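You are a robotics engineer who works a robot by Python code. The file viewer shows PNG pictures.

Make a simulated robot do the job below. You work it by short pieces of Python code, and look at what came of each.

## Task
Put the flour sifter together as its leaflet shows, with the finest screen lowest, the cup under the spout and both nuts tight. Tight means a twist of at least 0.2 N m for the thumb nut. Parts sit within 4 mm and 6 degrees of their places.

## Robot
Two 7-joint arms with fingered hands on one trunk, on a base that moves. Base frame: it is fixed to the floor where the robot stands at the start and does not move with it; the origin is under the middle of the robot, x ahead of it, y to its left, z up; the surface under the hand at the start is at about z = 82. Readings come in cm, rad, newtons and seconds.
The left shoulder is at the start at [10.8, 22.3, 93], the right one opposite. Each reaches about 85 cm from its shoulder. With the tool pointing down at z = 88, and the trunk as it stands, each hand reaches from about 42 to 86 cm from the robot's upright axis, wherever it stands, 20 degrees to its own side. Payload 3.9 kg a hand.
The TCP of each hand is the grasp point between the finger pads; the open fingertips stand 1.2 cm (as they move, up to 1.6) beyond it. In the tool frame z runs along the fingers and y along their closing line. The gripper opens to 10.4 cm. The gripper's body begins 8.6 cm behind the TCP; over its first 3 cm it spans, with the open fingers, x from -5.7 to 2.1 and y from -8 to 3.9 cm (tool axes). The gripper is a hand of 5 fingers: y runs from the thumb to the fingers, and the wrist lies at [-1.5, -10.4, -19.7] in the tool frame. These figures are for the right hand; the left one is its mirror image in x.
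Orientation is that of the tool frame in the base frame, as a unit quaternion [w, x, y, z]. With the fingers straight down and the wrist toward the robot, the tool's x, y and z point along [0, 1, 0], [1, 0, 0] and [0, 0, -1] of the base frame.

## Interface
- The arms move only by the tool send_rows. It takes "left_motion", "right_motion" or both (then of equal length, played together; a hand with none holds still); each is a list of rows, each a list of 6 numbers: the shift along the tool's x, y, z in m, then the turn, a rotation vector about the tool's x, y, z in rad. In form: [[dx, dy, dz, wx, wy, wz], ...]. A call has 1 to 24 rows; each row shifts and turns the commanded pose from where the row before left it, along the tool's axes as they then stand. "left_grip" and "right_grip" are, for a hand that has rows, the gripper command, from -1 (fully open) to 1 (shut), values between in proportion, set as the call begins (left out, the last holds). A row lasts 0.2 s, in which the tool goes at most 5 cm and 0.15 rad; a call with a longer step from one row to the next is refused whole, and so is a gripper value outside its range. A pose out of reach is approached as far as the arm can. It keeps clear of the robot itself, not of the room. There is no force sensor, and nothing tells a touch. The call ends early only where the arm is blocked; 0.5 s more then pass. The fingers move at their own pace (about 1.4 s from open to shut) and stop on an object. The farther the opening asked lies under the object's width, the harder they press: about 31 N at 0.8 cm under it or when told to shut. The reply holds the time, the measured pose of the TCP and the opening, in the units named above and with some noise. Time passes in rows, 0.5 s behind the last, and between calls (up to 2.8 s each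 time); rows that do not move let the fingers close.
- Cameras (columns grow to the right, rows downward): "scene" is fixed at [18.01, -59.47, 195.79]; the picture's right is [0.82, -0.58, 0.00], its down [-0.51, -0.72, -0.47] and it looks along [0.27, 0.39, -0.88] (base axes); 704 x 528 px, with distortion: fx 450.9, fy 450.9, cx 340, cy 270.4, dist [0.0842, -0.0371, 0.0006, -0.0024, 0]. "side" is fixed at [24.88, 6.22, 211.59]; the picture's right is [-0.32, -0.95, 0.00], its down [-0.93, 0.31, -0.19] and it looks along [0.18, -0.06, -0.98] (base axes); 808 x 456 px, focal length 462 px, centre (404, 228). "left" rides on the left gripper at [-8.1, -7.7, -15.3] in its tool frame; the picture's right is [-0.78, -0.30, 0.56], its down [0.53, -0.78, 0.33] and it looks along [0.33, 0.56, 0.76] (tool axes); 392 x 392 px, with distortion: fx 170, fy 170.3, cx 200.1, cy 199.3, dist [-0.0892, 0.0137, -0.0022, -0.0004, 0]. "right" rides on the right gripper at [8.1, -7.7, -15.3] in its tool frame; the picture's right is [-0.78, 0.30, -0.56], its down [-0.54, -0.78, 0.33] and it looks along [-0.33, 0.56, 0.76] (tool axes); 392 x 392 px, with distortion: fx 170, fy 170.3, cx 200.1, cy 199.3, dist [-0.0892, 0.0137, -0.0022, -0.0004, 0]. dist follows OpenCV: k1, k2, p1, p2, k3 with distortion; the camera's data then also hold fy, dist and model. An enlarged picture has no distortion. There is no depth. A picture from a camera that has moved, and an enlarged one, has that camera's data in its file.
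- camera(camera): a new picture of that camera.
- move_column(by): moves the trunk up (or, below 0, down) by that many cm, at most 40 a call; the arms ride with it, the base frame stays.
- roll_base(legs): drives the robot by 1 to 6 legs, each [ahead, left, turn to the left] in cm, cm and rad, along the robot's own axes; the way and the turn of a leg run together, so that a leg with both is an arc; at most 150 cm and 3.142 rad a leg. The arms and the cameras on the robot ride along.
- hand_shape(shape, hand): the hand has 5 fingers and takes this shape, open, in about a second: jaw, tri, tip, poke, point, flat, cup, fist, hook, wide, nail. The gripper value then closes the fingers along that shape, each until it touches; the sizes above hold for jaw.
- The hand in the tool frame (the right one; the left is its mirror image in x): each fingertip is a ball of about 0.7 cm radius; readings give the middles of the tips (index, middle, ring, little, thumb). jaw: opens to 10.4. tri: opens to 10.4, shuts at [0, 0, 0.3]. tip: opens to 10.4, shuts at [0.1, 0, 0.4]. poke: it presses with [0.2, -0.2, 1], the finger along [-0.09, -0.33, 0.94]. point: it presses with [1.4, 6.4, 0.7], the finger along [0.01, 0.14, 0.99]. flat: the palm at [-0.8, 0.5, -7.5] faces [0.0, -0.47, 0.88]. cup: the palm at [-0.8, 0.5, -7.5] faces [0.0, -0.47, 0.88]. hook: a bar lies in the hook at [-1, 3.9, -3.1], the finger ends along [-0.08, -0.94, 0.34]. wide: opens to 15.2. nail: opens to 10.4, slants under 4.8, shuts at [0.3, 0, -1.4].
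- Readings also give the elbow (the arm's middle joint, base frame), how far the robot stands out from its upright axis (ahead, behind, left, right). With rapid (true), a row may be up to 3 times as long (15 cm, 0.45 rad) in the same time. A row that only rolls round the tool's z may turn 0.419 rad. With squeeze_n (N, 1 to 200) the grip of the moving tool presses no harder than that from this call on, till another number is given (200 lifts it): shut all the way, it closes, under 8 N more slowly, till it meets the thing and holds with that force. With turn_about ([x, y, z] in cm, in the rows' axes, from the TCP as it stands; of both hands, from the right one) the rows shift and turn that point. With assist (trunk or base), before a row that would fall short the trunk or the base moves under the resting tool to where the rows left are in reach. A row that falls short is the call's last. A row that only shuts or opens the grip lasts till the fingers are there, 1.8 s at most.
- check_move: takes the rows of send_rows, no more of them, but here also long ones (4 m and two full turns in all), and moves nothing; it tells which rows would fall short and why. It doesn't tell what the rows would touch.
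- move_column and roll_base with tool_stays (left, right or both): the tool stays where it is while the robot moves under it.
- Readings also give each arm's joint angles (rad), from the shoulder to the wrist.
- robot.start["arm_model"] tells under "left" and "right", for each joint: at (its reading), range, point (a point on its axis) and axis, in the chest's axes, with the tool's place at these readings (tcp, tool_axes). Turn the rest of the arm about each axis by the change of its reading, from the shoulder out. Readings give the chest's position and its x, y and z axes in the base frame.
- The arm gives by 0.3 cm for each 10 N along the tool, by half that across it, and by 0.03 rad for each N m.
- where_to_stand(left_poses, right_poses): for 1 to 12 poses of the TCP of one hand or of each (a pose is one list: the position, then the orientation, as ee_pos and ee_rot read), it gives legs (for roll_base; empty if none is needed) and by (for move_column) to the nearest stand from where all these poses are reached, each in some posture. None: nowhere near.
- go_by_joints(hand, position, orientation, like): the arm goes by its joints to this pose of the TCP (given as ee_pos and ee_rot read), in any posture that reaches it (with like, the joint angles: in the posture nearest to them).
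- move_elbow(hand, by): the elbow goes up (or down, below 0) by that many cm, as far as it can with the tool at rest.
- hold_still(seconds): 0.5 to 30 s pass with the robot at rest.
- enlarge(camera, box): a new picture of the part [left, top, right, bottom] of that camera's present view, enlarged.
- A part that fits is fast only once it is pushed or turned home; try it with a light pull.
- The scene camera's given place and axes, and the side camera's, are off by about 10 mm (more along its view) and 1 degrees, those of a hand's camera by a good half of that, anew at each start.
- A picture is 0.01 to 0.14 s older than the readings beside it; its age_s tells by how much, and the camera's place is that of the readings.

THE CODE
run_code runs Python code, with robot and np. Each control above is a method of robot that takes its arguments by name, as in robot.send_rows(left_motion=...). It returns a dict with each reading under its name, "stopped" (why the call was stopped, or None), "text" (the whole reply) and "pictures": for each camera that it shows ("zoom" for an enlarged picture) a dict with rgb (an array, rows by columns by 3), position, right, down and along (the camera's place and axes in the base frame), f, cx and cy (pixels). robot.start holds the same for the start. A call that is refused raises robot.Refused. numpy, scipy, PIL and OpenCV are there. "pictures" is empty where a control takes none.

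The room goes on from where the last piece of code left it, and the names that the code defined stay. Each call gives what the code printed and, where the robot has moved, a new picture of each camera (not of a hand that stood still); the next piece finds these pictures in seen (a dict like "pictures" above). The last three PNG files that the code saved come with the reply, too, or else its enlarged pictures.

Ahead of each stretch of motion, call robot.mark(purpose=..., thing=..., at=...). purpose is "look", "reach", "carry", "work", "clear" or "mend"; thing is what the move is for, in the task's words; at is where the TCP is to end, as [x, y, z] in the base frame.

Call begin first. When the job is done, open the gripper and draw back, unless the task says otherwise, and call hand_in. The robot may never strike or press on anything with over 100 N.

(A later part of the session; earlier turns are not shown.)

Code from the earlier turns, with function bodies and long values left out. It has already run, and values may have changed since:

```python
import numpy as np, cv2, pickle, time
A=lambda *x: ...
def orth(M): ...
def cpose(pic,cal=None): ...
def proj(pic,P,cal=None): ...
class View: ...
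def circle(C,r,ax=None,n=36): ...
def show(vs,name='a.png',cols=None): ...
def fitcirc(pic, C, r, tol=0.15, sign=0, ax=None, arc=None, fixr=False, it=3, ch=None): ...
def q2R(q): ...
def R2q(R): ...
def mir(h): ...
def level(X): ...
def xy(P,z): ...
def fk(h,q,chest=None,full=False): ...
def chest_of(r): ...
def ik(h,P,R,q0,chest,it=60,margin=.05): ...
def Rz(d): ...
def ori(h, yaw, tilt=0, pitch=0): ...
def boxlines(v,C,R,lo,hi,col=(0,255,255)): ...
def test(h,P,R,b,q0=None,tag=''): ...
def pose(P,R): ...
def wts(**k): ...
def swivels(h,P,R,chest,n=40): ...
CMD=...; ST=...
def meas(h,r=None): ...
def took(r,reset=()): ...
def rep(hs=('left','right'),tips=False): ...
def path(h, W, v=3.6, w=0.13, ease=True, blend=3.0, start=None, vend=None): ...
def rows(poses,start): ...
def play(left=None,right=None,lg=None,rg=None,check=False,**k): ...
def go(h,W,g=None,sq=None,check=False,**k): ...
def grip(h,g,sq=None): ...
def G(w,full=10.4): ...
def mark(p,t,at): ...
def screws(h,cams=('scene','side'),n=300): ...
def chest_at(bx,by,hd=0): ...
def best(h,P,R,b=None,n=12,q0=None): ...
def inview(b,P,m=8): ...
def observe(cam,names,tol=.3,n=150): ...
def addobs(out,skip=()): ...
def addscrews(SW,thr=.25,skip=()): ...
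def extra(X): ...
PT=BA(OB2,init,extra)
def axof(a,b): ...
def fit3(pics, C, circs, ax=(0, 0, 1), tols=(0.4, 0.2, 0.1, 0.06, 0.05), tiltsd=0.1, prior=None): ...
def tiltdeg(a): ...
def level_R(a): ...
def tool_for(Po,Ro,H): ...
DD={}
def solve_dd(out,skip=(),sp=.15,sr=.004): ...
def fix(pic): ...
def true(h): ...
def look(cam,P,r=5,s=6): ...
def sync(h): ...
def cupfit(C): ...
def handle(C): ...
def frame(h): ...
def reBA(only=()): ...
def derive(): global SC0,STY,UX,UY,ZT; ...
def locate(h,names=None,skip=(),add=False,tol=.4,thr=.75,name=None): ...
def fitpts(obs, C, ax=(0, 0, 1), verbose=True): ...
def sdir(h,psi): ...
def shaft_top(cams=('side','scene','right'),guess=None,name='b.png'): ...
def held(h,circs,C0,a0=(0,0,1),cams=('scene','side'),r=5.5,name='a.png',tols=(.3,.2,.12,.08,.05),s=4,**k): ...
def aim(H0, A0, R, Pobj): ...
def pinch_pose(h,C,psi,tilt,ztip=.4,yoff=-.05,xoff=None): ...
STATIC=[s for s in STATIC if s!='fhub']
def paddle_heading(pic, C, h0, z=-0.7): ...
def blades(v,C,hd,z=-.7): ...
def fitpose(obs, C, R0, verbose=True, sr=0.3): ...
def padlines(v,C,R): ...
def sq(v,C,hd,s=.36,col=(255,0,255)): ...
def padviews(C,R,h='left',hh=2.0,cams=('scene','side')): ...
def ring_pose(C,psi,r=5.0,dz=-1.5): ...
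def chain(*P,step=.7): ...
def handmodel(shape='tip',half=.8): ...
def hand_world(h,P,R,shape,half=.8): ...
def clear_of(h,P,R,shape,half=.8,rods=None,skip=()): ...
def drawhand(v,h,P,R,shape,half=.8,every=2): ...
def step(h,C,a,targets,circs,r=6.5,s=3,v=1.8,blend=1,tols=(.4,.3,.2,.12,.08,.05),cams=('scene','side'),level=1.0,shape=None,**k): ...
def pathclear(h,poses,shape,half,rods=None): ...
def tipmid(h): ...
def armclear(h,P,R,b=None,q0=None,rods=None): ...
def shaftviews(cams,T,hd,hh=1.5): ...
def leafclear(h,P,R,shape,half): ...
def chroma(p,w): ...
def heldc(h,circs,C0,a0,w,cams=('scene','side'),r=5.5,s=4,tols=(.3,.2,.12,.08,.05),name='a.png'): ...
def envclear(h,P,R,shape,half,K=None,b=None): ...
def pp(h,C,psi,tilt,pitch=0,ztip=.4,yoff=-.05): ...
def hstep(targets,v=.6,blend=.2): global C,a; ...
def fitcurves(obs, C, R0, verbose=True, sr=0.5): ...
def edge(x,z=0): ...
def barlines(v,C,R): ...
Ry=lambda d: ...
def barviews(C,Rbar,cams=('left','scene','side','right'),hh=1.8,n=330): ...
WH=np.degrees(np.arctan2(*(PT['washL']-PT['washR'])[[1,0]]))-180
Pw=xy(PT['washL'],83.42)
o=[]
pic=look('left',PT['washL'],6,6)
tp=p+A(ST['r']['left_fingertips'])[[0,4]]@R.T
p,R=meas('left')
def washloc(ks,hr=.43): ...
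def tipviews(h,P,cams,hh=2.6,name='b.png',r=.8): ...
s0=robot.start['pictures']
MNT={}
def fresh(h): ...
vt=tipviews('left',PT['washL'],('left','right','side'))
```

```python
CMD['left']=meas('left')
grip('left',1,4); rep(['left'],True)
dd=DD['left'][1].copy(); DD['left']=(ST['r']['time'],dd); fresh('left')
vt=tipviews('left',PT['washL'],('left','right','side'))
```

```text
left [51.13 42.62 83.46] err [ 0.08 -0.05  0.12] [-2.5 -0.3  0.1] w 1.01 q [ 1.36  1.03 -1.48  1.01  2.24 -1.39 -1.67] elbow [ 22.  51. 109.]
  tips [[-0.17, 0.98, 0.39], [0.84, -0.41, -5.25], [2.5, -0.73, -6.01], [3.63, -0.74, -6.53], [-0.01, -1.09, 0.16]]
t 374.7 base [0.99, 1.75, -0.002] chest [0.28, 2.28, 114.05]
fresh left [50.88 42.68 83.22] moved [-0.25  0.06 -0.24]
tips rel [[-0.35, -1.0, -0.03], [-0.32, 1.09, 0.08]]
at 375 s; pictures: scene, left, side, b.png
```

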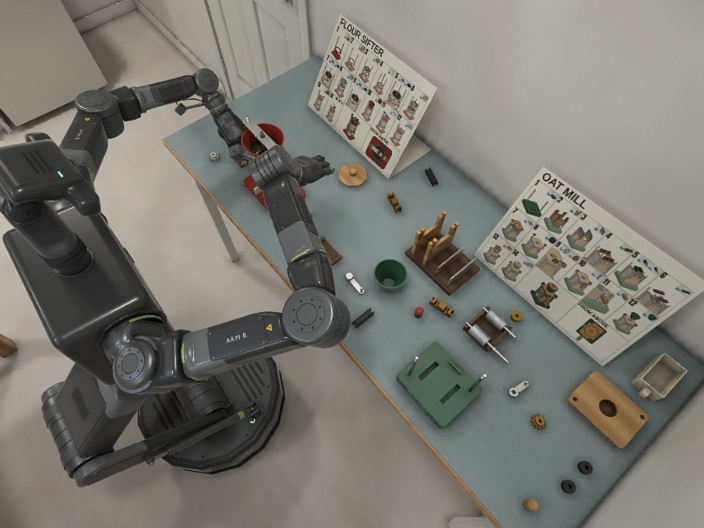

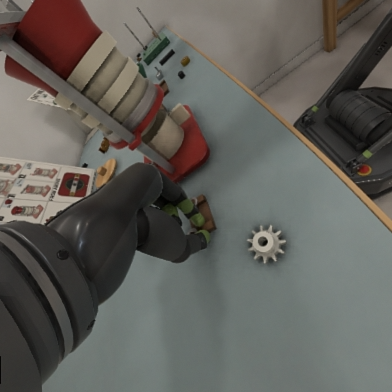

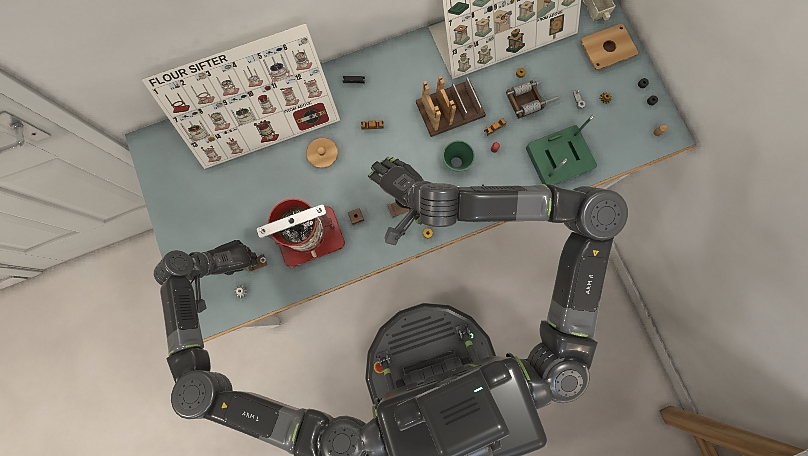

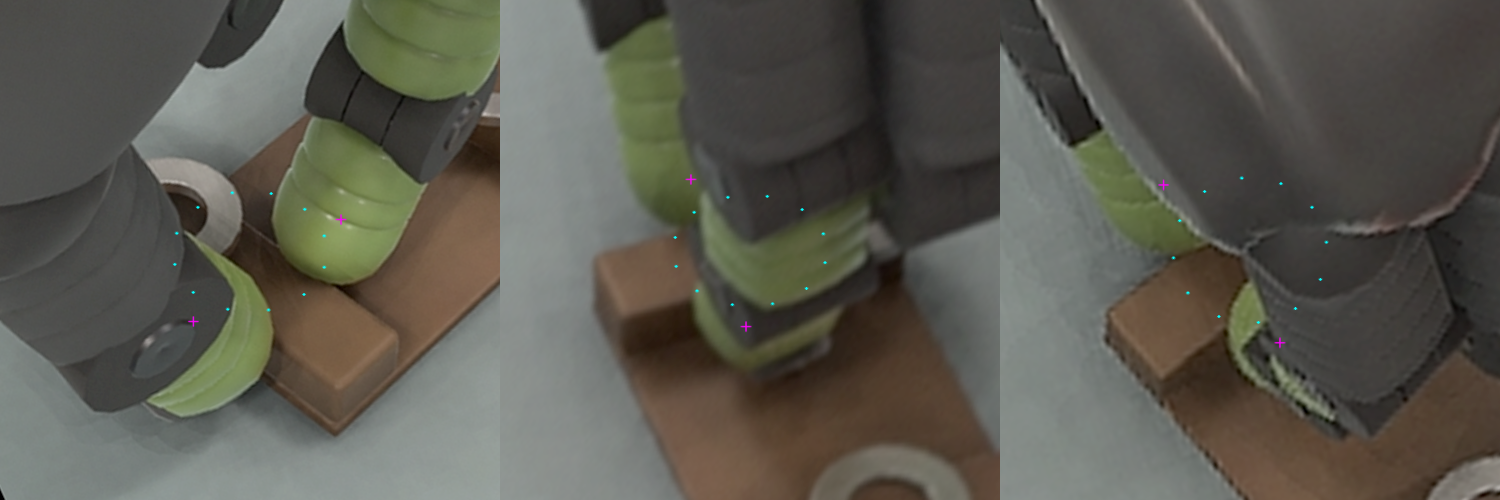

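```python
STATIC.remove('washL')
CMD['left']=meas('left'); p,R=CMD['left']
RH=WH+90; Rn=ori('left',RH,0,0)
Pn=xy(PT['washR'],82.77+.9-1.43)-Rn@A(-.22,0,0)*A(1,1,0)
mark('mend','washer',Pn)
grip('left',G(2.8))
W=[(p+A(0,0,2.5),R),(Pn+A(0,1.5,5.2),ori('left',-40,0,0)),(Pn+A(0,0,4.6),Rn)]
for w in path('left',W,blend=1.5)[::2]: print(np.round(w[0],1),clear_of('left',*w,'tip',2.2))
go('left',W,blend=1.5,w=.14)
took(robot.hand_shape(shape='nail',hand='left'),('left',))
play(left=path('left',[(Pn+A(0,0,1.2),Rn)],v=.6),lg=G(2.1)); rep(['left'],True)
fresh('left'); washloc(['washR'])
locate('right',['washR','nut1','cap','postR'])
vt=tipviews('left',PT['washR']+A(0,0,1),('left','right','scene'),3)
```

```text
[50.9 42.7 84.4] {'shaft': (13.3, 'index'), 'postL': (6.3, 'index'), 'postR': (20.2, 'index')}
[51.  42.1 86.1] {'shaft': (12.7, 'index'), 'postL': (5.7, 'index'), 'postR': (19.6, 'index')}
[51.1 41.4 86.7] {'shaft': (12.1, 'index'), 'postL': (5.1, 'index'), 'postR': (19.1, 'index')}
[51.2 40.6 87.2] {'shaft': (11.7, 'index'), 'postL': (4.7, 'index'), 'postR': (18.6, 'index')}
[51.3 40.  87.3] {'shaft': (11.4, 'index'), 'postL': (4.3, 'index'), 'postR': (18.3, 'index')}
[51.3 39.5 87.1] {'shaft': (11.4, 'index'), 'postL': (4.4, 'index'), 'postR': (18.2, 'camera')}
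[51.3 39.  86.9] {'shaft': (10.1, 'camera'), 'postL': (4.6, 'palm'), 'postR': (14.9, 'camera')}
[51.3 38.8 86.8] {'shaft': (8.8, 'camera'), 'postL': (4.6, 'palm'), 'postR': (13.5, 'camera')}
left [51.13 38.68 83.42] err [-0.15 -0.09 -0.02] [-3.   5.6 -1.4] w 2.16 q [ 1.41  1.25 -1.65  1.85  0.89 -0.86  0.94] elbow [ 16.  55. 111.]
  tips [[-0.33, 1.66, -1.4], [0.87, -0.38, -4.78], [2.44, -0.72, -5.51], [3.56, -0.77, -6.26], [-0.25, -1.89, -1.43]]
t 382.8 base [0.99, 1.75, -0.002] chest [0.13, 2.16, 114.39]
fresh left [51.27 38.62 83.23] moved [ 0.14 -0.06 -0.19]
washR [ 0.117 -0.127  0.   ] 0.43222943174472034 1.0
left dd [-0.1   0.1   0.01] [1.  0.9 1. ] tcp off [-0.12  0.12  0.01] {'washR': 0.0}
right dd [ 0.01 -0.13 -0.09] [ 0.5  1.3 -0.5] tcp off [-0.01 -0.12 -0.11] {'washR': 0.0, 'nut1': 0.01, 'cap': 0.01, 'postR': 0.01}
tips rel [[1.55, -0.03, 0.7], [-2.0, -0.18, 0.75]]
at 383 s; pictures: scene, left, side, b.png
```

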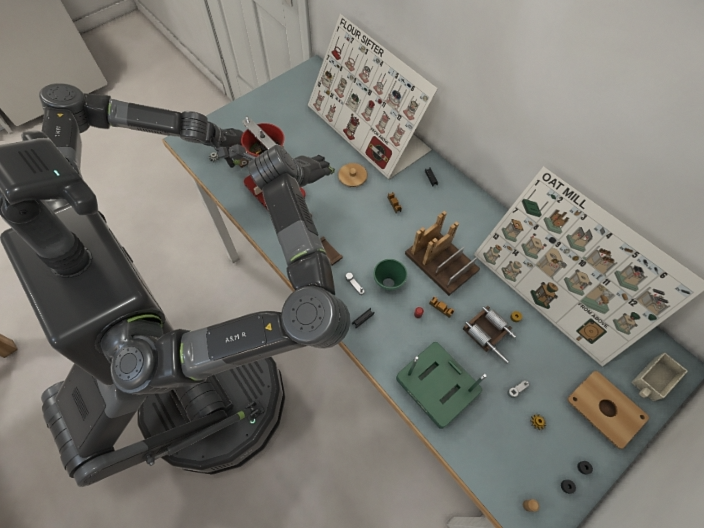

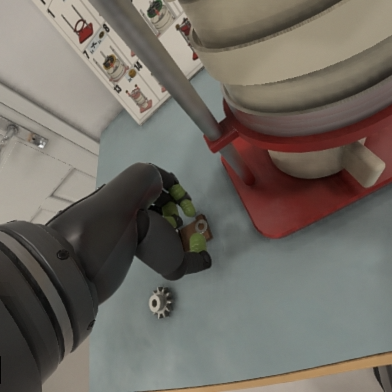

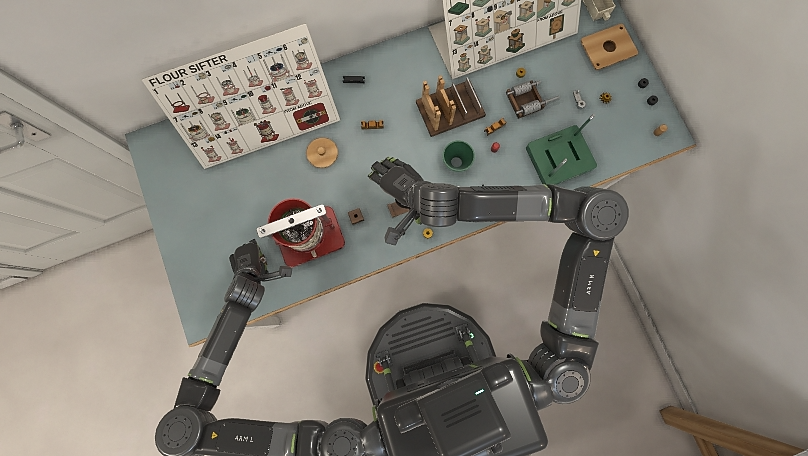

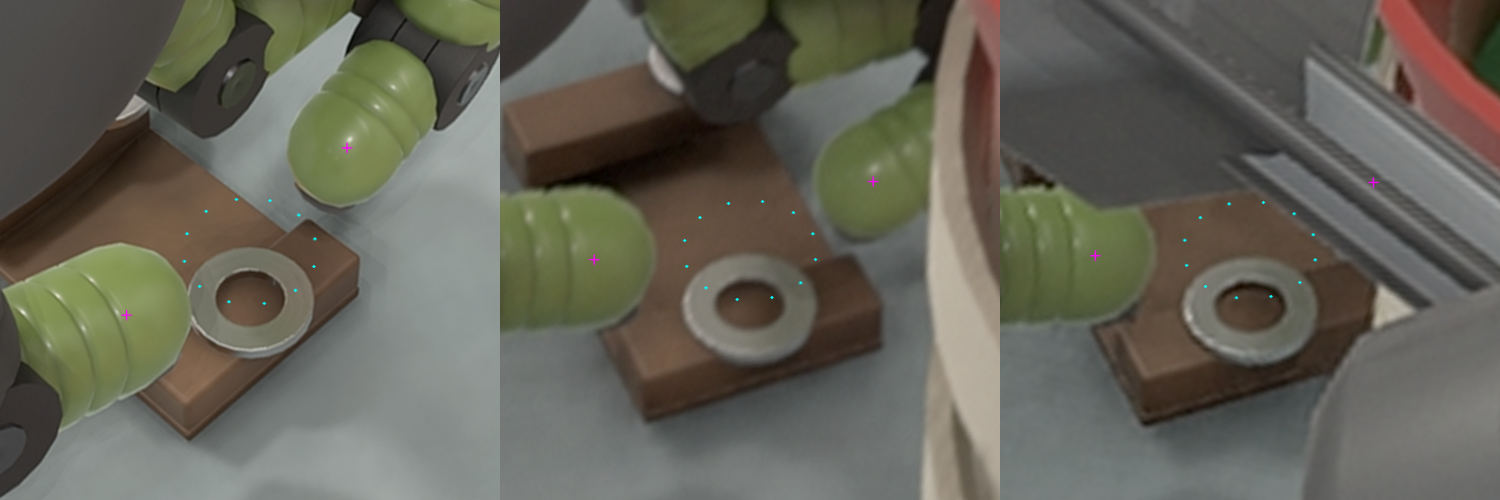

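```python
p,R=true('left'); tp=p+A(ST['r']['left_fingertips'])[[0,4]]@R.T
pr_,Rr=true('right'); tr=pr_+A(ST['r']['right_fingertips'])[[0,4]]@Rr.T
vs=[View(look(c,x,2,6),x,1.5,400,'cam',1.7).mark(x) for c in('left','right') for x in tp]
vs+=[View(look(c,x,2,6),x,1.5,400,'cam',1.7).mark(x) for c in('right','scene') for x in tr]
show(vs,'a.png',4)
for v in vs: print(np.round(np.degrees(np.arcsin(((v.C-cpose(v.pic)[0])/np.linalg.norm(v.C-cpose(v.pic)[0]))[2]))),np.round(v.ex,2))
```

```text
-49.0 [ 0.68 -0.74  0.  ]
-55.0 [ 0.83 -0.56  0.  ]
-47.0 [ 0.93 -0.36  0.  ]
-48.0 [ 0.96 -0.28  0.  ]
-43.0 [-0.05 -1.    0.  ]
-61.0 [-0.88 -0.47  0.  ]
-49.0 [ 0.86 -0.51  0.  ]
-54.0 [ 0.92 -0.4   0.  ]
at 383 s; pictures: a.png
```

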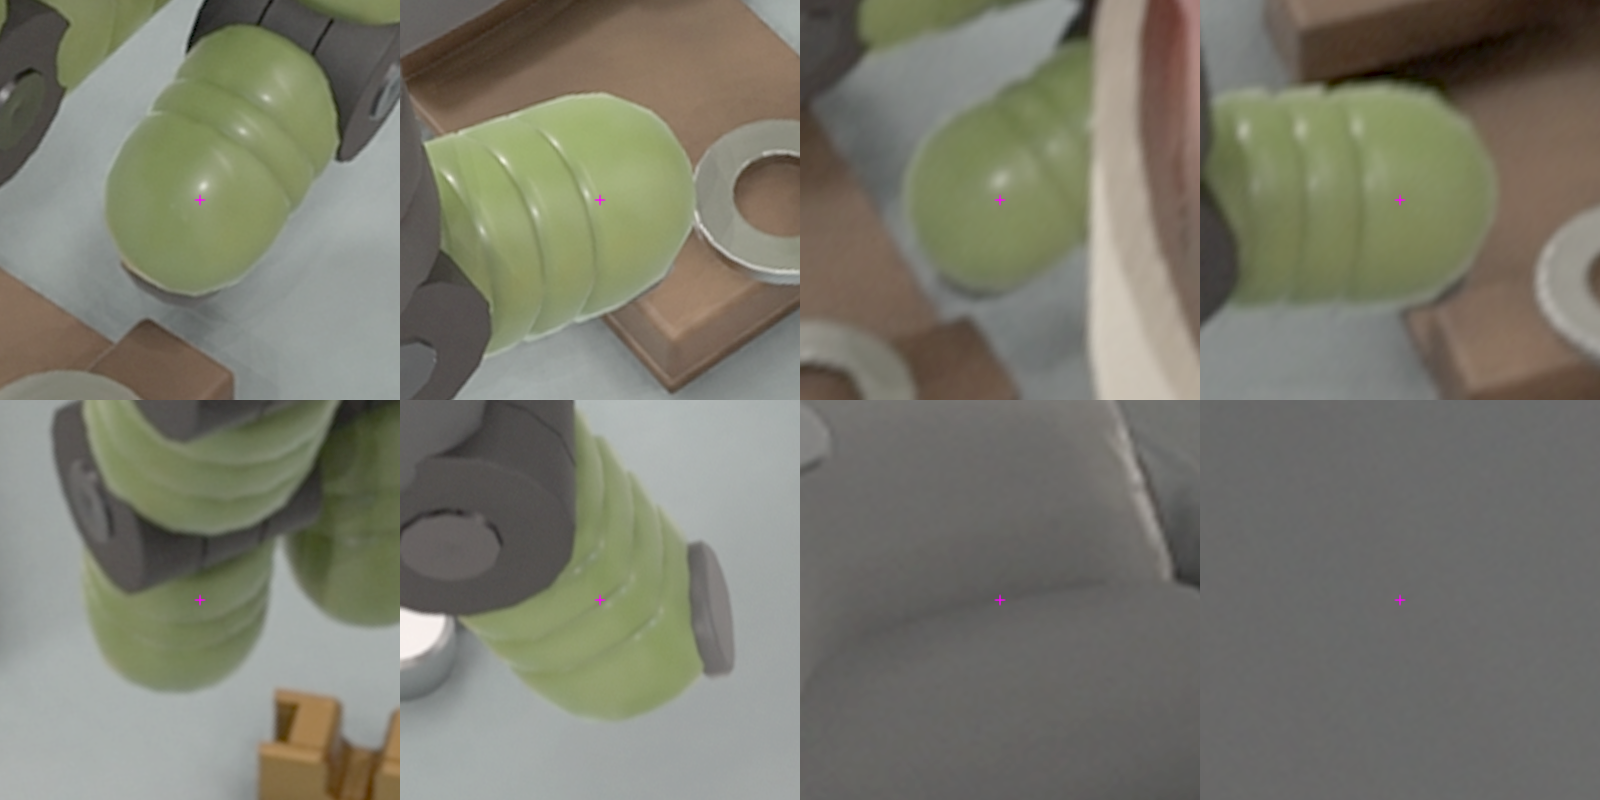

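```python
p,R=meas('left'); CMD['left']=(p,R); d=A(.12,.1,0)
play(left=[(p+d*min(1,u*3)+A(0,0,-1.15*u),R) for u in(.05,.15,.33,.55,.78,.95,1)],lg=G(1.35)); rep(['left'],True)
fresh('left')
try: washloc(['washR'])
except Exception as e: print(e)
locate('right',['nut1','cap','postR'])
vt=tipviews('left',PT['washR'],('left','right','scene'),2.2)
```

```text
left [51.3  38.93 82.21] err [-0.09  0.21  0.13] [-2.5 -0.7 -1.6] w 1.34 q [ 1.39  1.24 -1.65  1.83  0.87 -0.84  0.96] elbow [ 16.  55. 111.]
  tips [[-0.31, 1.42, -1.42], [0.94, -0.38, -4.67], [2.44, -0.72, -5.51], [3.68, -0.77, -6.04], [-0.33, -1.51, -1.5]]
t 385.0 base [0.99, 1.75, -0.002] chest [0.14, 2.16, 114.39]
fresh left [51.41 38.72 81.96] moved [ 0.11 -0.21 -0.25]
washR [0.169 0.081 0.   ] 0.427756423981324 0.43333333333333335
list index out of range
right dd [ 0.02 -0.08 -0.1 ] [-0.4  1.5 -1.1] tcp off [-0.01 -0.1  -0.12] {'nut1': 0.01, 'cap': 0.01, 'postR': 0.0}
tips rel [[1.56, -0.04, 0.44], [-1.36, -0.25, 0.53]]
at 385 s; pictures: scene, left, side, b.png
```

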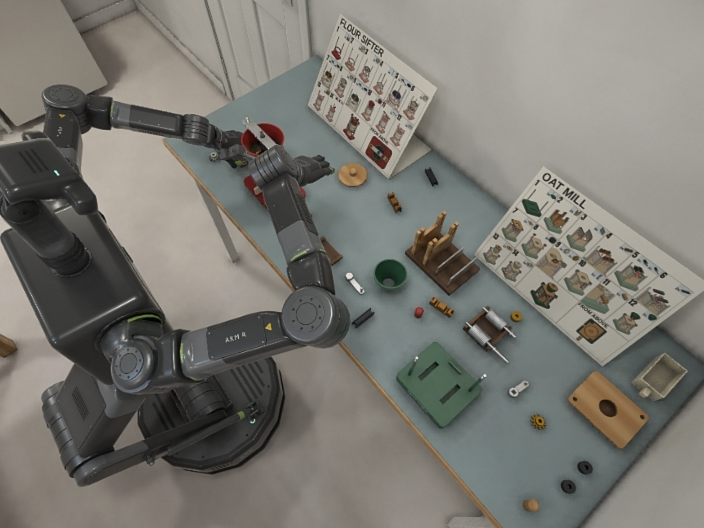

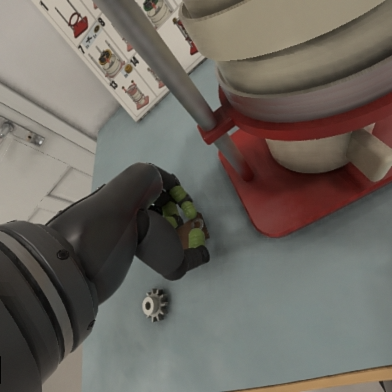

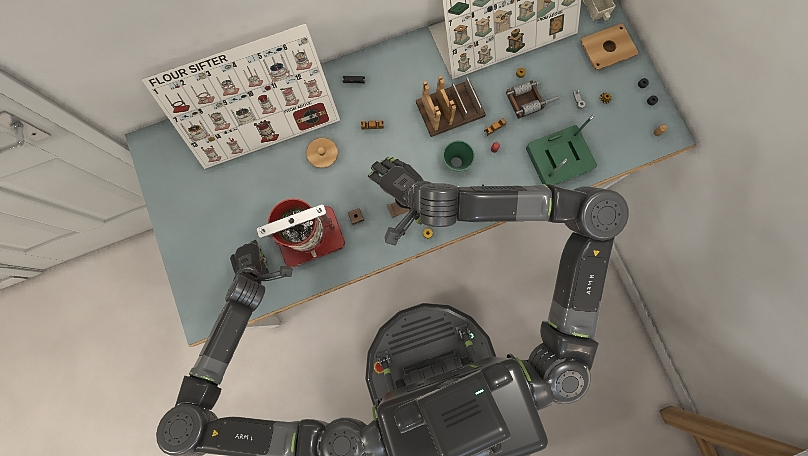

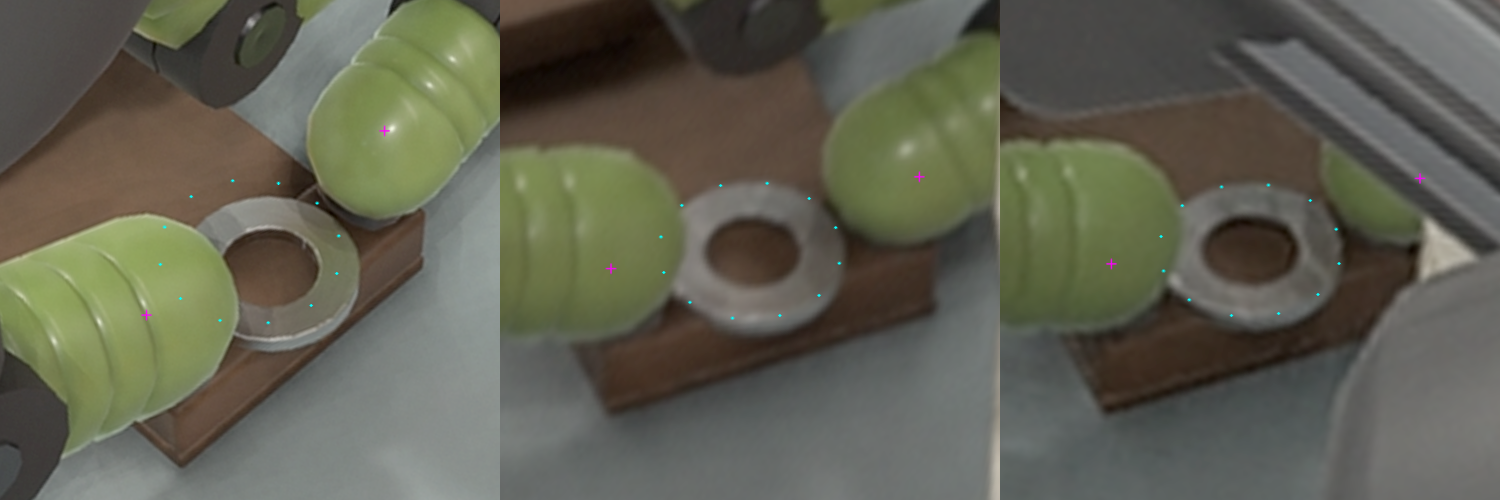

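```python
o=vt[0].obs((270,268)); solve_dd({'washR':(o[0],o[1],.02)})
p,R=true('left'); tp=p+A(ST['r']['left_fingertips'])[[0,4]]@R.T; print((tp-PT['washR'])@Rz(RH))
CMD['left']=meas('left')
grip('left',1,5); rep(['left'],True)
fresh('left')
vt=tipviews('left',PT['washR'],('left','right','scene'),2.2)
```

```text
left dd [-0.03  0.19  0.06] [1.7 0.  0.8] tcp off [-0.04  0.22  0.07] {'washR': 0.0}
[[ 1.535  0.085  0.508]
 [-1.394  0.06   0.604]]
left [51.27 38.91 82.23] err [-0.14  0.19  0.27] [-0.9 -2.5  0.5] w 0.96 q [ 1.39  1.24 -1.65  1.83  0.87 -0.84  0.96] elbow [ 16.  55. 111.]
  tips [[-0.3, 1.26, -1.33], [0.87, -0.36, -5.17], [2.51, -0.67, -5.95], [3.57, -0.83, -6.52], [-0.27, -1.43, -1.55]]
t 386.2 base [0.99, 1.75, -0.002] chest [0.12, 2.16, 114.4]
fresh left [51.38 38.7  81.98] moved [ 0.11 -0.21 -0.25]
tips rel [[1.37, -0.06, 0.37], [-1.31, -0.21, 0.6]]
at 386 s; pictures: scene, left, side, b.png
```

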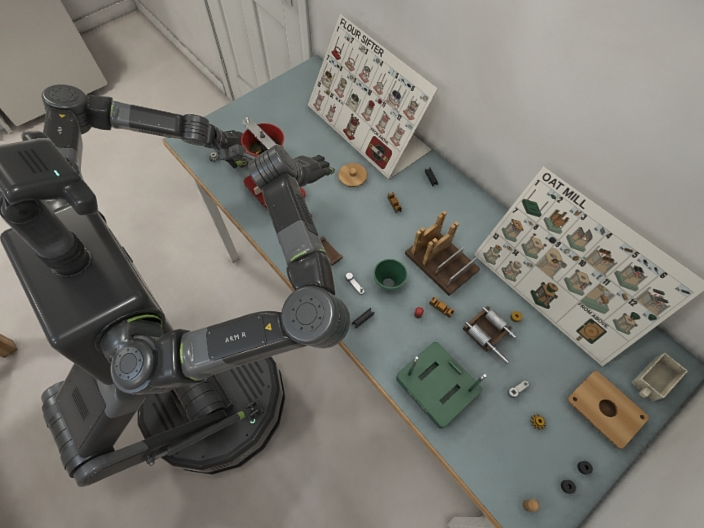

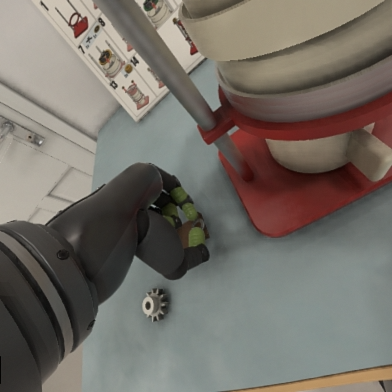

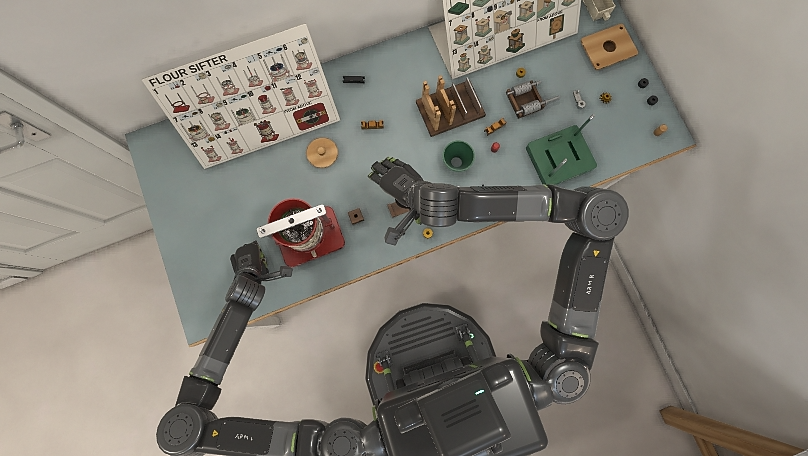

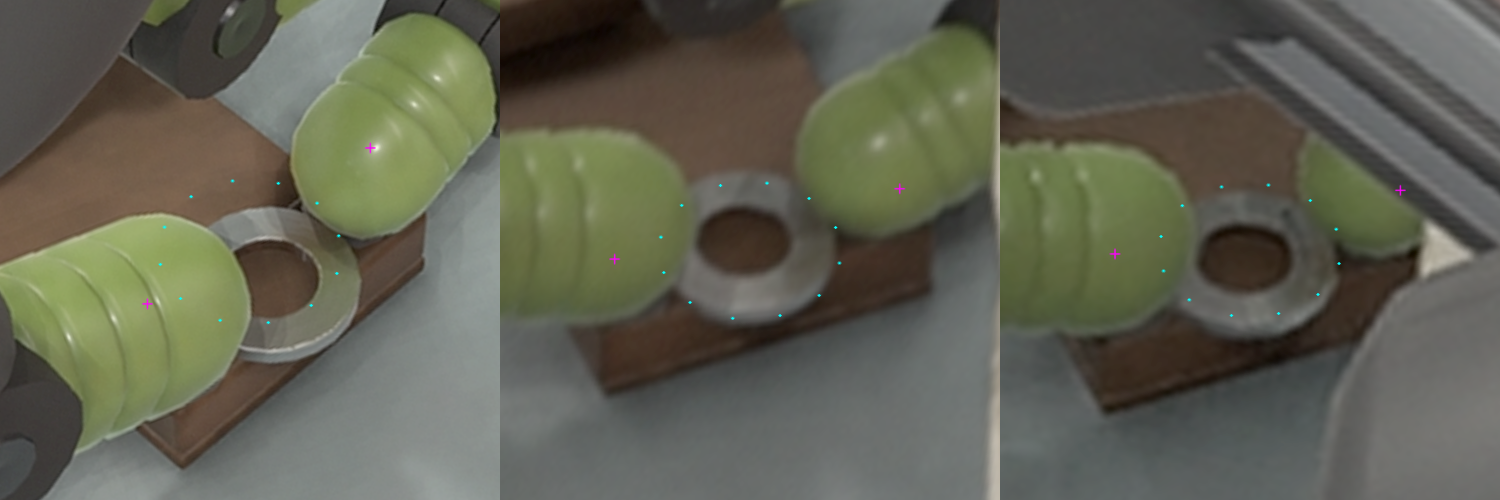

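```python
p,R=CMD['left']
mark('carry','first washer',xy(PT['postR'],105.3))
play(left=[(p+A(0,0,z),R) for z in(.5,1.3,2.1,2.4)]); rep(['left'],True)
fresh('left'); locate('right',['nut1','cap','postR'])
vt=tipviews('left',PT['washR']+A(0,0,2.2),('left','right','scene'),2.2)
```

```text
left [51.41 38.83 84.71] err [0.   0.11 0.35] [ 1.9 -2.4 -2.3] w 0.95 q [ 1.51  1.26 -1.71  1.87  0.94 -0.88  0.93] elbow [ 16.  55. 112.]
  tips [[-0.3, 1.26, -1.33], [0.9, -0.31, -5.72], [2.41, -0.63, -6.4], [3.69, -0.63, -6.87], [-0.15, -1.27, -1.55]]
t 387.3 base [0.99, 1.75, -0.002] chest [0.35, 2.15, 113.87]
fresh left [51.37 38.73 84.43] moved [-0.04 -0.1  -0.28]
right dd [ 0.03 -0.09 -0.12] [-0.3  1.8 -0.9] tcp off [-0.   -0.11 -0.13] {'nut1': 0.01, 'cap': 0.01, 'postR': 0.0}
tips rel [[1.36, -0.04, 0.62], [-1.17, -0.05, 0.85]]
at 387 s; pictures: scene, left, side, b.png
```

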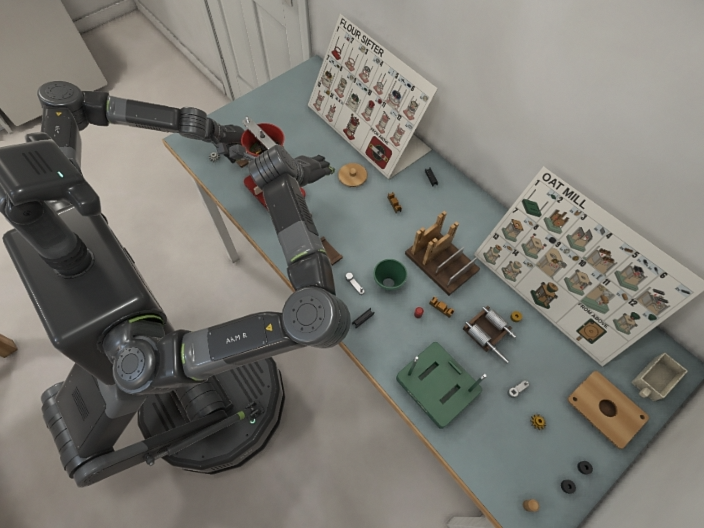

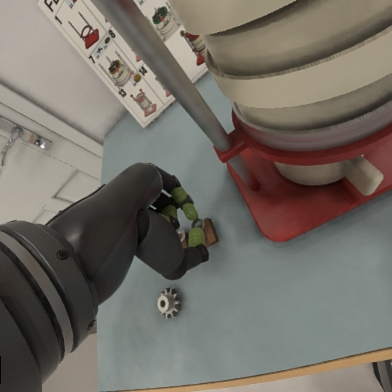

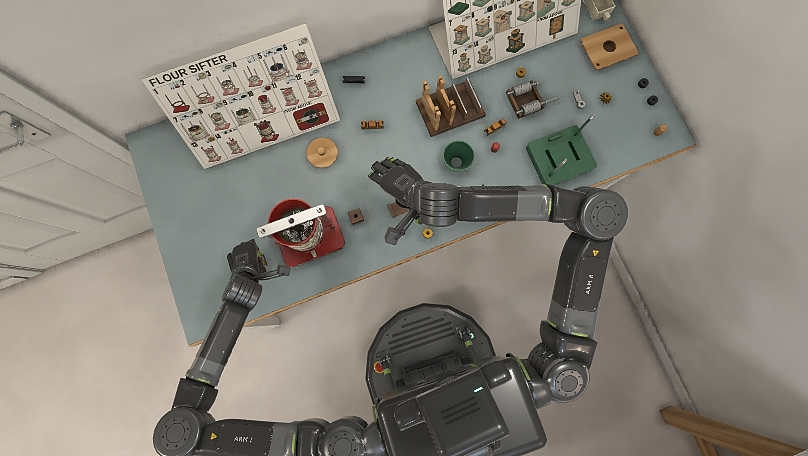

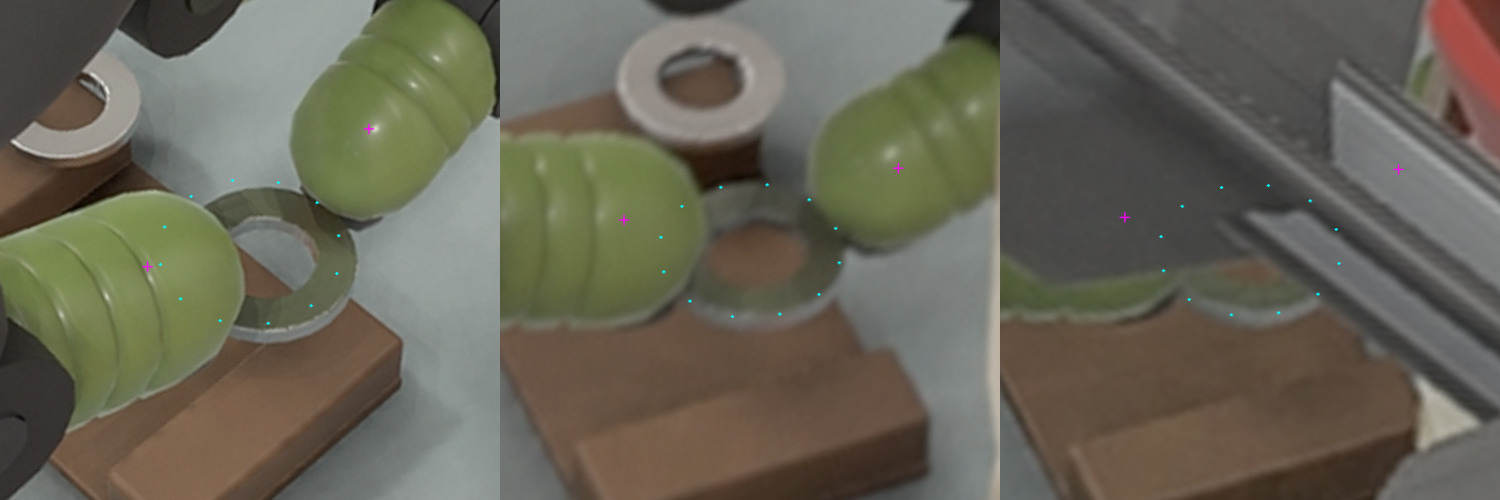

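```python
STATIC.remove('washR')
WSH=[(0,.8),(0,.435)]
p,R=meas('left'); CMD['left']=(p,R)
H0=A(-.25,-.02,-.72)
Rh=ori('left',-30,0); Ph=PT['postR']+A(0,0,.9)-Rh@H0; print(Ph)
W=[(A(51,39.5,92),R),(A(51,39,108),R),(A(52.5,30,110),ori('left',-10,0)),(Ph+A(0,2,3),Rh),(Ph+A(0,0,1.5),Rh),(Ph,Rh)]
print(go('left',W,check=True,blend=2))
ps=path('left',W,v=3,blend=2)
print([min(x[0] for x in clear_of('left',w[0]+A(0,0,0),w[1],'tip',1.3).values()) for w in ps])
XR,rR,_=hand_world('right',*meas('right'),'jaw',7.5)
print(min((np.linalg.norm(hand_world('left',*w,'tip')[0][:,None]-XR,axis=2)-rR-hand_world('left',*w,'tip')[1][:,None]).min() for w in ps))
play(left=ps); rep(['left'],True)
fresh('left'); locate('left'); locate('right')
p,R=true('left'); C=p+R@H0; print(C-PT['postR'])
def wviews(C,a,post,cams,hh=1.6,name='a.png',h='left'):
    vs=[View(look(c,C,hh+.7,6),C,hh,500,'cam',1.4).circ(C,.8,ax=a,dots=12).circ(C,.435,ax=a,dots=8).circ(post,.3,(255,255,0),dots=8) for c in cams]
    show(vs,name); return vs
vw=wviews(C,A(0,0,1),PT['postR'],('left','right','scene','side'))
```

```text
[ 54.18   17.593 106.539]
every row is in reach
left fingertips at the last pose, as now bent (base frame): [[54.9, 16.8, 108.0], [54.2, 18.6, 112.4], [54.7, 20.1, 113.1], [55.3, 21.2, 113.6], [52.8, 18.2, 108.2]]
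[4.6, 4.9, 5.2, 5.3, 5.2, 5.2, 5.8, 6.4, 5.9, 3.3, 2.0, 2.8, 2.1, 1.7, 2.5, 1.2, 0.1, 0.0]
7.259996375935382
left [ 53.97  17.62 106.84] err [-0.21  0.03  0.3 ] [ 3.  -5.2  1.8] w 0.95 q [ 1.85  0.82 -1.44  1.76  1.48 -1.24  0.46] elbow [ 27.  47. 119.]
  tips [[-0.3, 1.26, -1.33], [0.9, -0.31, -5.72], [2.41, -0.63, -6.4], [3.69, -0.63, -6.87], [-0.15, -1.27, -1.55]]
t 391.3 base [0.99, 1.75, -0.002] chest [0.29, 2.15, 113.85]
fresh left [ 53.96  17.6  106.77] moved [-0.01 -0.02 -0.07]
left dd [-0.02  0.01  0.02] [-0.4  0.6 -0.2] tcp off [-0.03  0.    0.02] {'nut1': 0.0, 'cap': 0.01}
right dd [ 0.06 -0.07  0.03] [-1.4  0.8 -2.4] tcp off [ 0.04 -0.12  0.02] {'postL': 0.0, 'nut1': 0.01, 'cap': 0.01}
[-0.245  0.005  1.151]
at 391 s; pictures: scene, left, side, a.png
```

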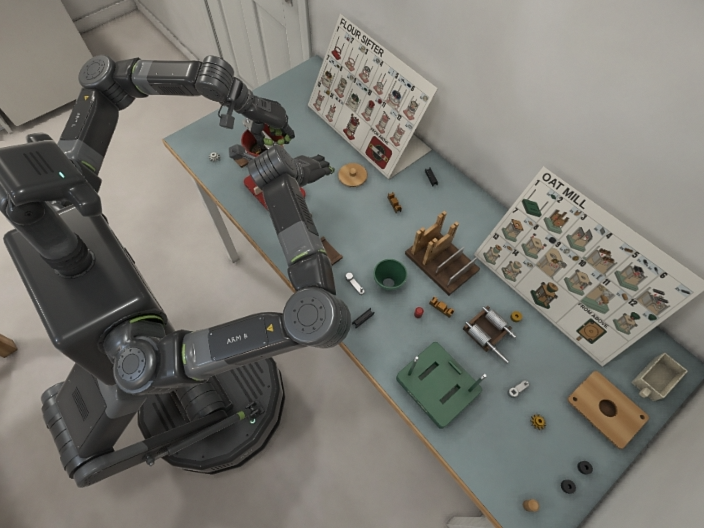

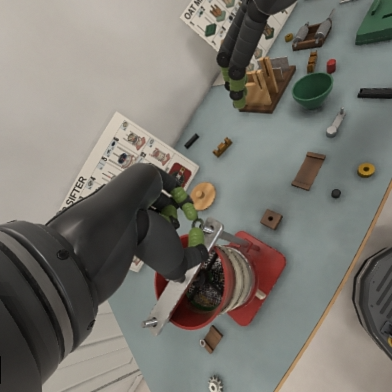

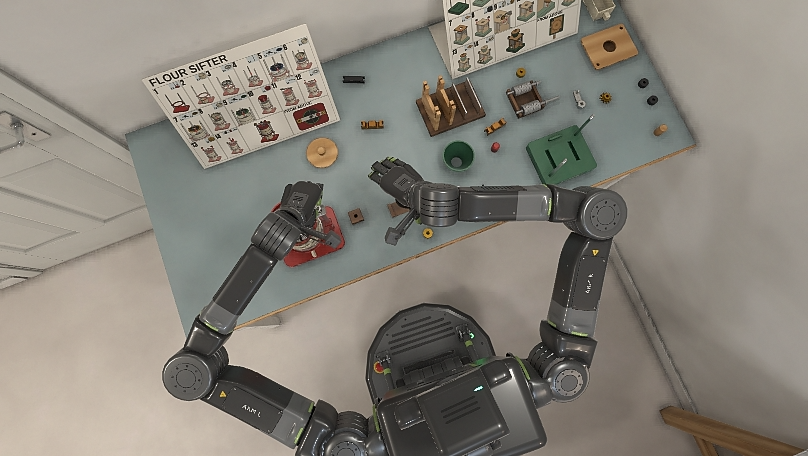

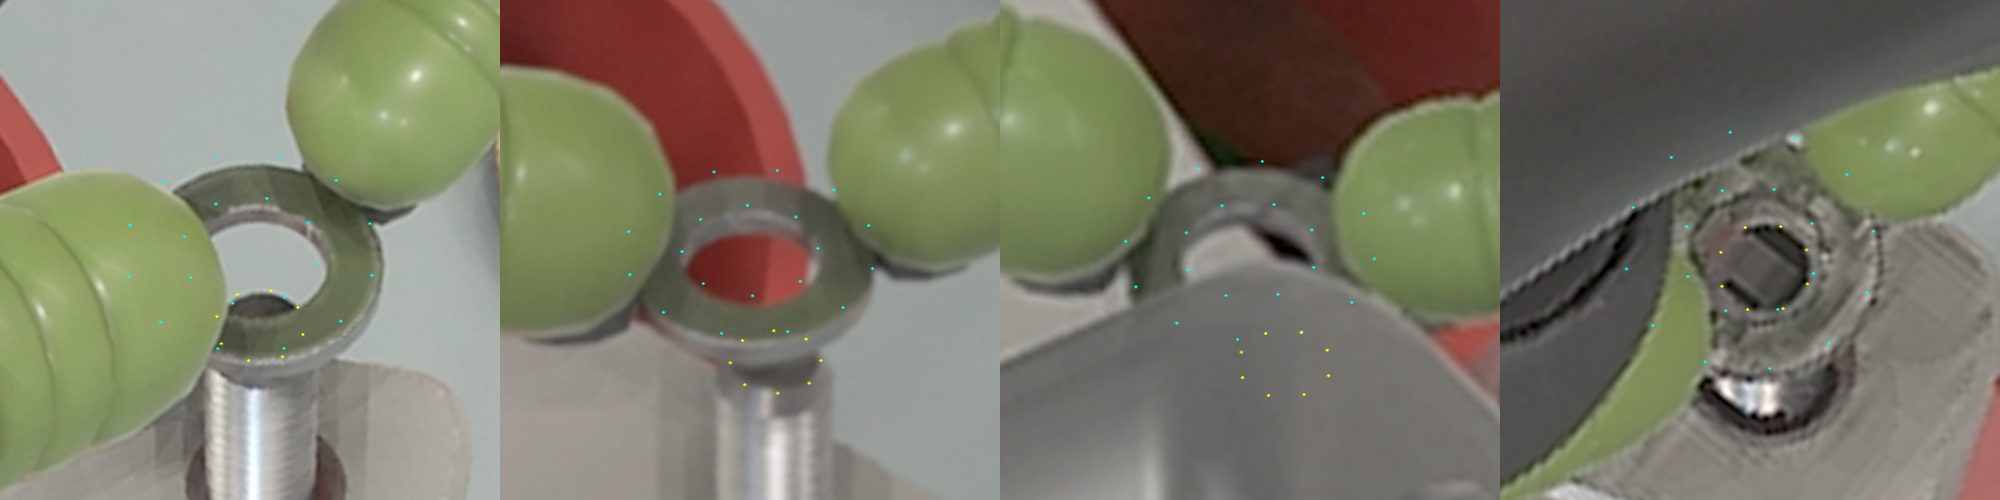

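```python
C,a=fitpts([(vw[0],[(258,205),(327,262),(262,319)],0,.435),(vw[0],[(255,165),(383,255),(262,364)],0,.8),
(vw[1],[(179,258),(319,262),(250,211),(250,308)],0,.435),(vw[1],[(258,176),(373,275),(139,280),(255,343)],0,.8),
(vw[2],[(245,204),(177,255)],0,.435),(vw[2],[(250,168),(131,262)],0,.8),
(vw[3],[(190,250),(330,255),(260,188),(262,322)],0,.435),(vw[3],[(380,262),(262,378)],0,.8)],C)
print(C-PT['postR'],true('left')[1].T@(C-true('left')[0]))
vw=wviews(C,a,PT['postR'],('left','right','scene','side'))
```

```text
fit [ 53.759  17.334 107.49 ] [ 1.98 -4.24] res [-0.    0.01  0.04 -0.02  0.01  0.03  0.04 -0.01  0.01  0.01 -0.01 -0.03 -0.03 -0.03  0.03  0.03 -0.01 -0.04 -0.01  0.04  0.04 -0.01 -0.01 -0.  ]
[-0.279 -0.053  1.131] [-0.317 -0.021 -0.701]
at 391 s; pictures: a.png
```

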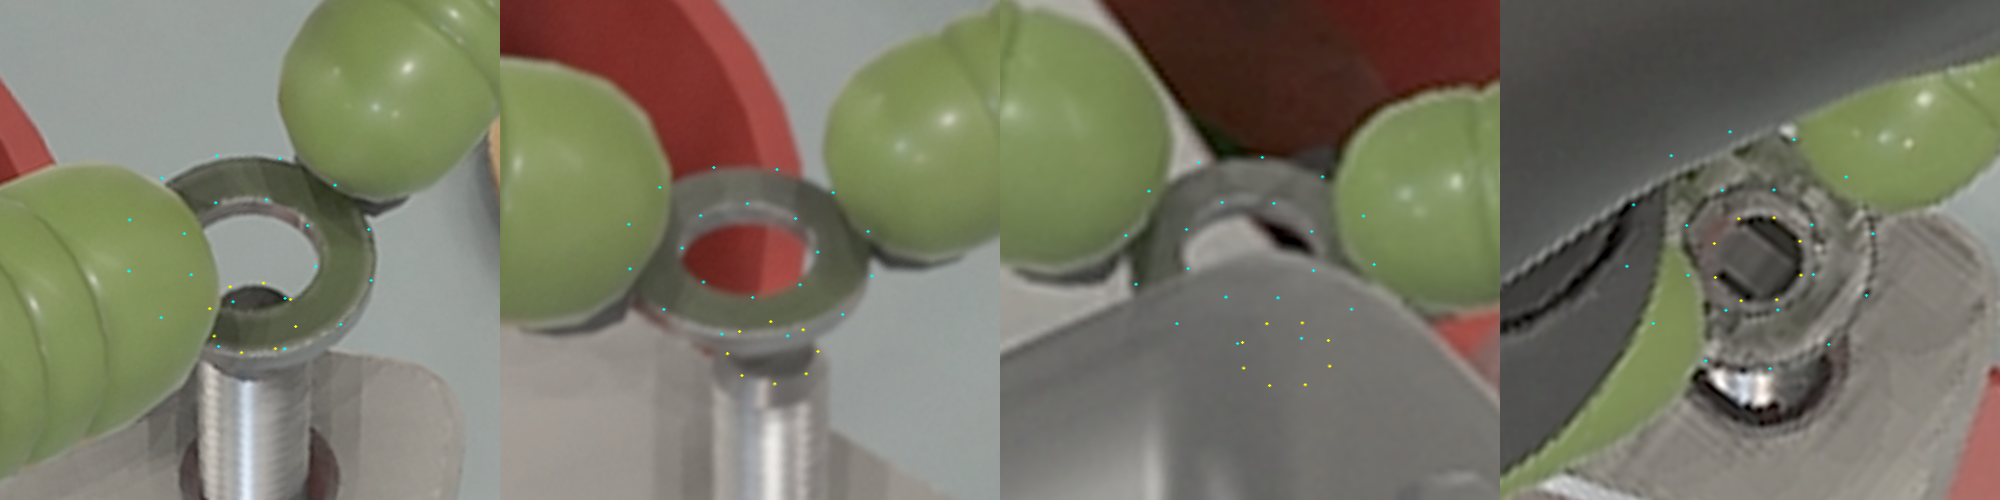

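```python
def nudge(h,ds):
    p,R=meas(h); CMD[h]=(p,R); play(**{h:[(p+A(d),R) for d in ds]})
nudge('left',[(.15,.03,-.15),(.28,.05,-.45),(.28,.05,-.7),(.28,.05,-.75)]); rep(['left'],True)
fresh('left'); locate('left'); locate('right')
C=C+A(.28,.05,-.75)
vw=wviews(C,a,PT['postR'],('left','right','scene','side'))
```

```text
left [ 54.36  17.73 106.08] err [0.12 0.08 0.06] [-2.2 -2.7 -0.9] w 0.95 q [ 1.83  0.82 -1.44  1.75  1.47 -1.23  0.46] elbow [ 28.  47. 118.]
  tips [[-0.3, 1.26, -1.33], [0.9, -0.31, -5.72], [2.53, -0.46, -6.43], [3.69, -0.63, -6.87], [-0.24, -1.35, -1.47]]
t 392.2 base [0.99, 1.75, -0.002] chest [0.32, 2.14, 113.85]
fresh left [ 54.42  17.57 105.99] moved [ 0.06 -0.16 -0.09]
left dd [-0.11  0.02  0.06] [-1.4  1.4  1. ] tcp off [-0.14  0.01  0.04] {'postL': 0.0, 'nut1': 0.0, 'cap': 0.02}
right dd [ 0.02 -0.02 -0.11] [-1.6  0.9  0. ] tcp off [ 0.01 -0.04 -0.11] {'postL': 0.0, 'nut1': 0.0, 'cap': 0.01}
at 392 s; pictures: scene, left, side, a.png
```

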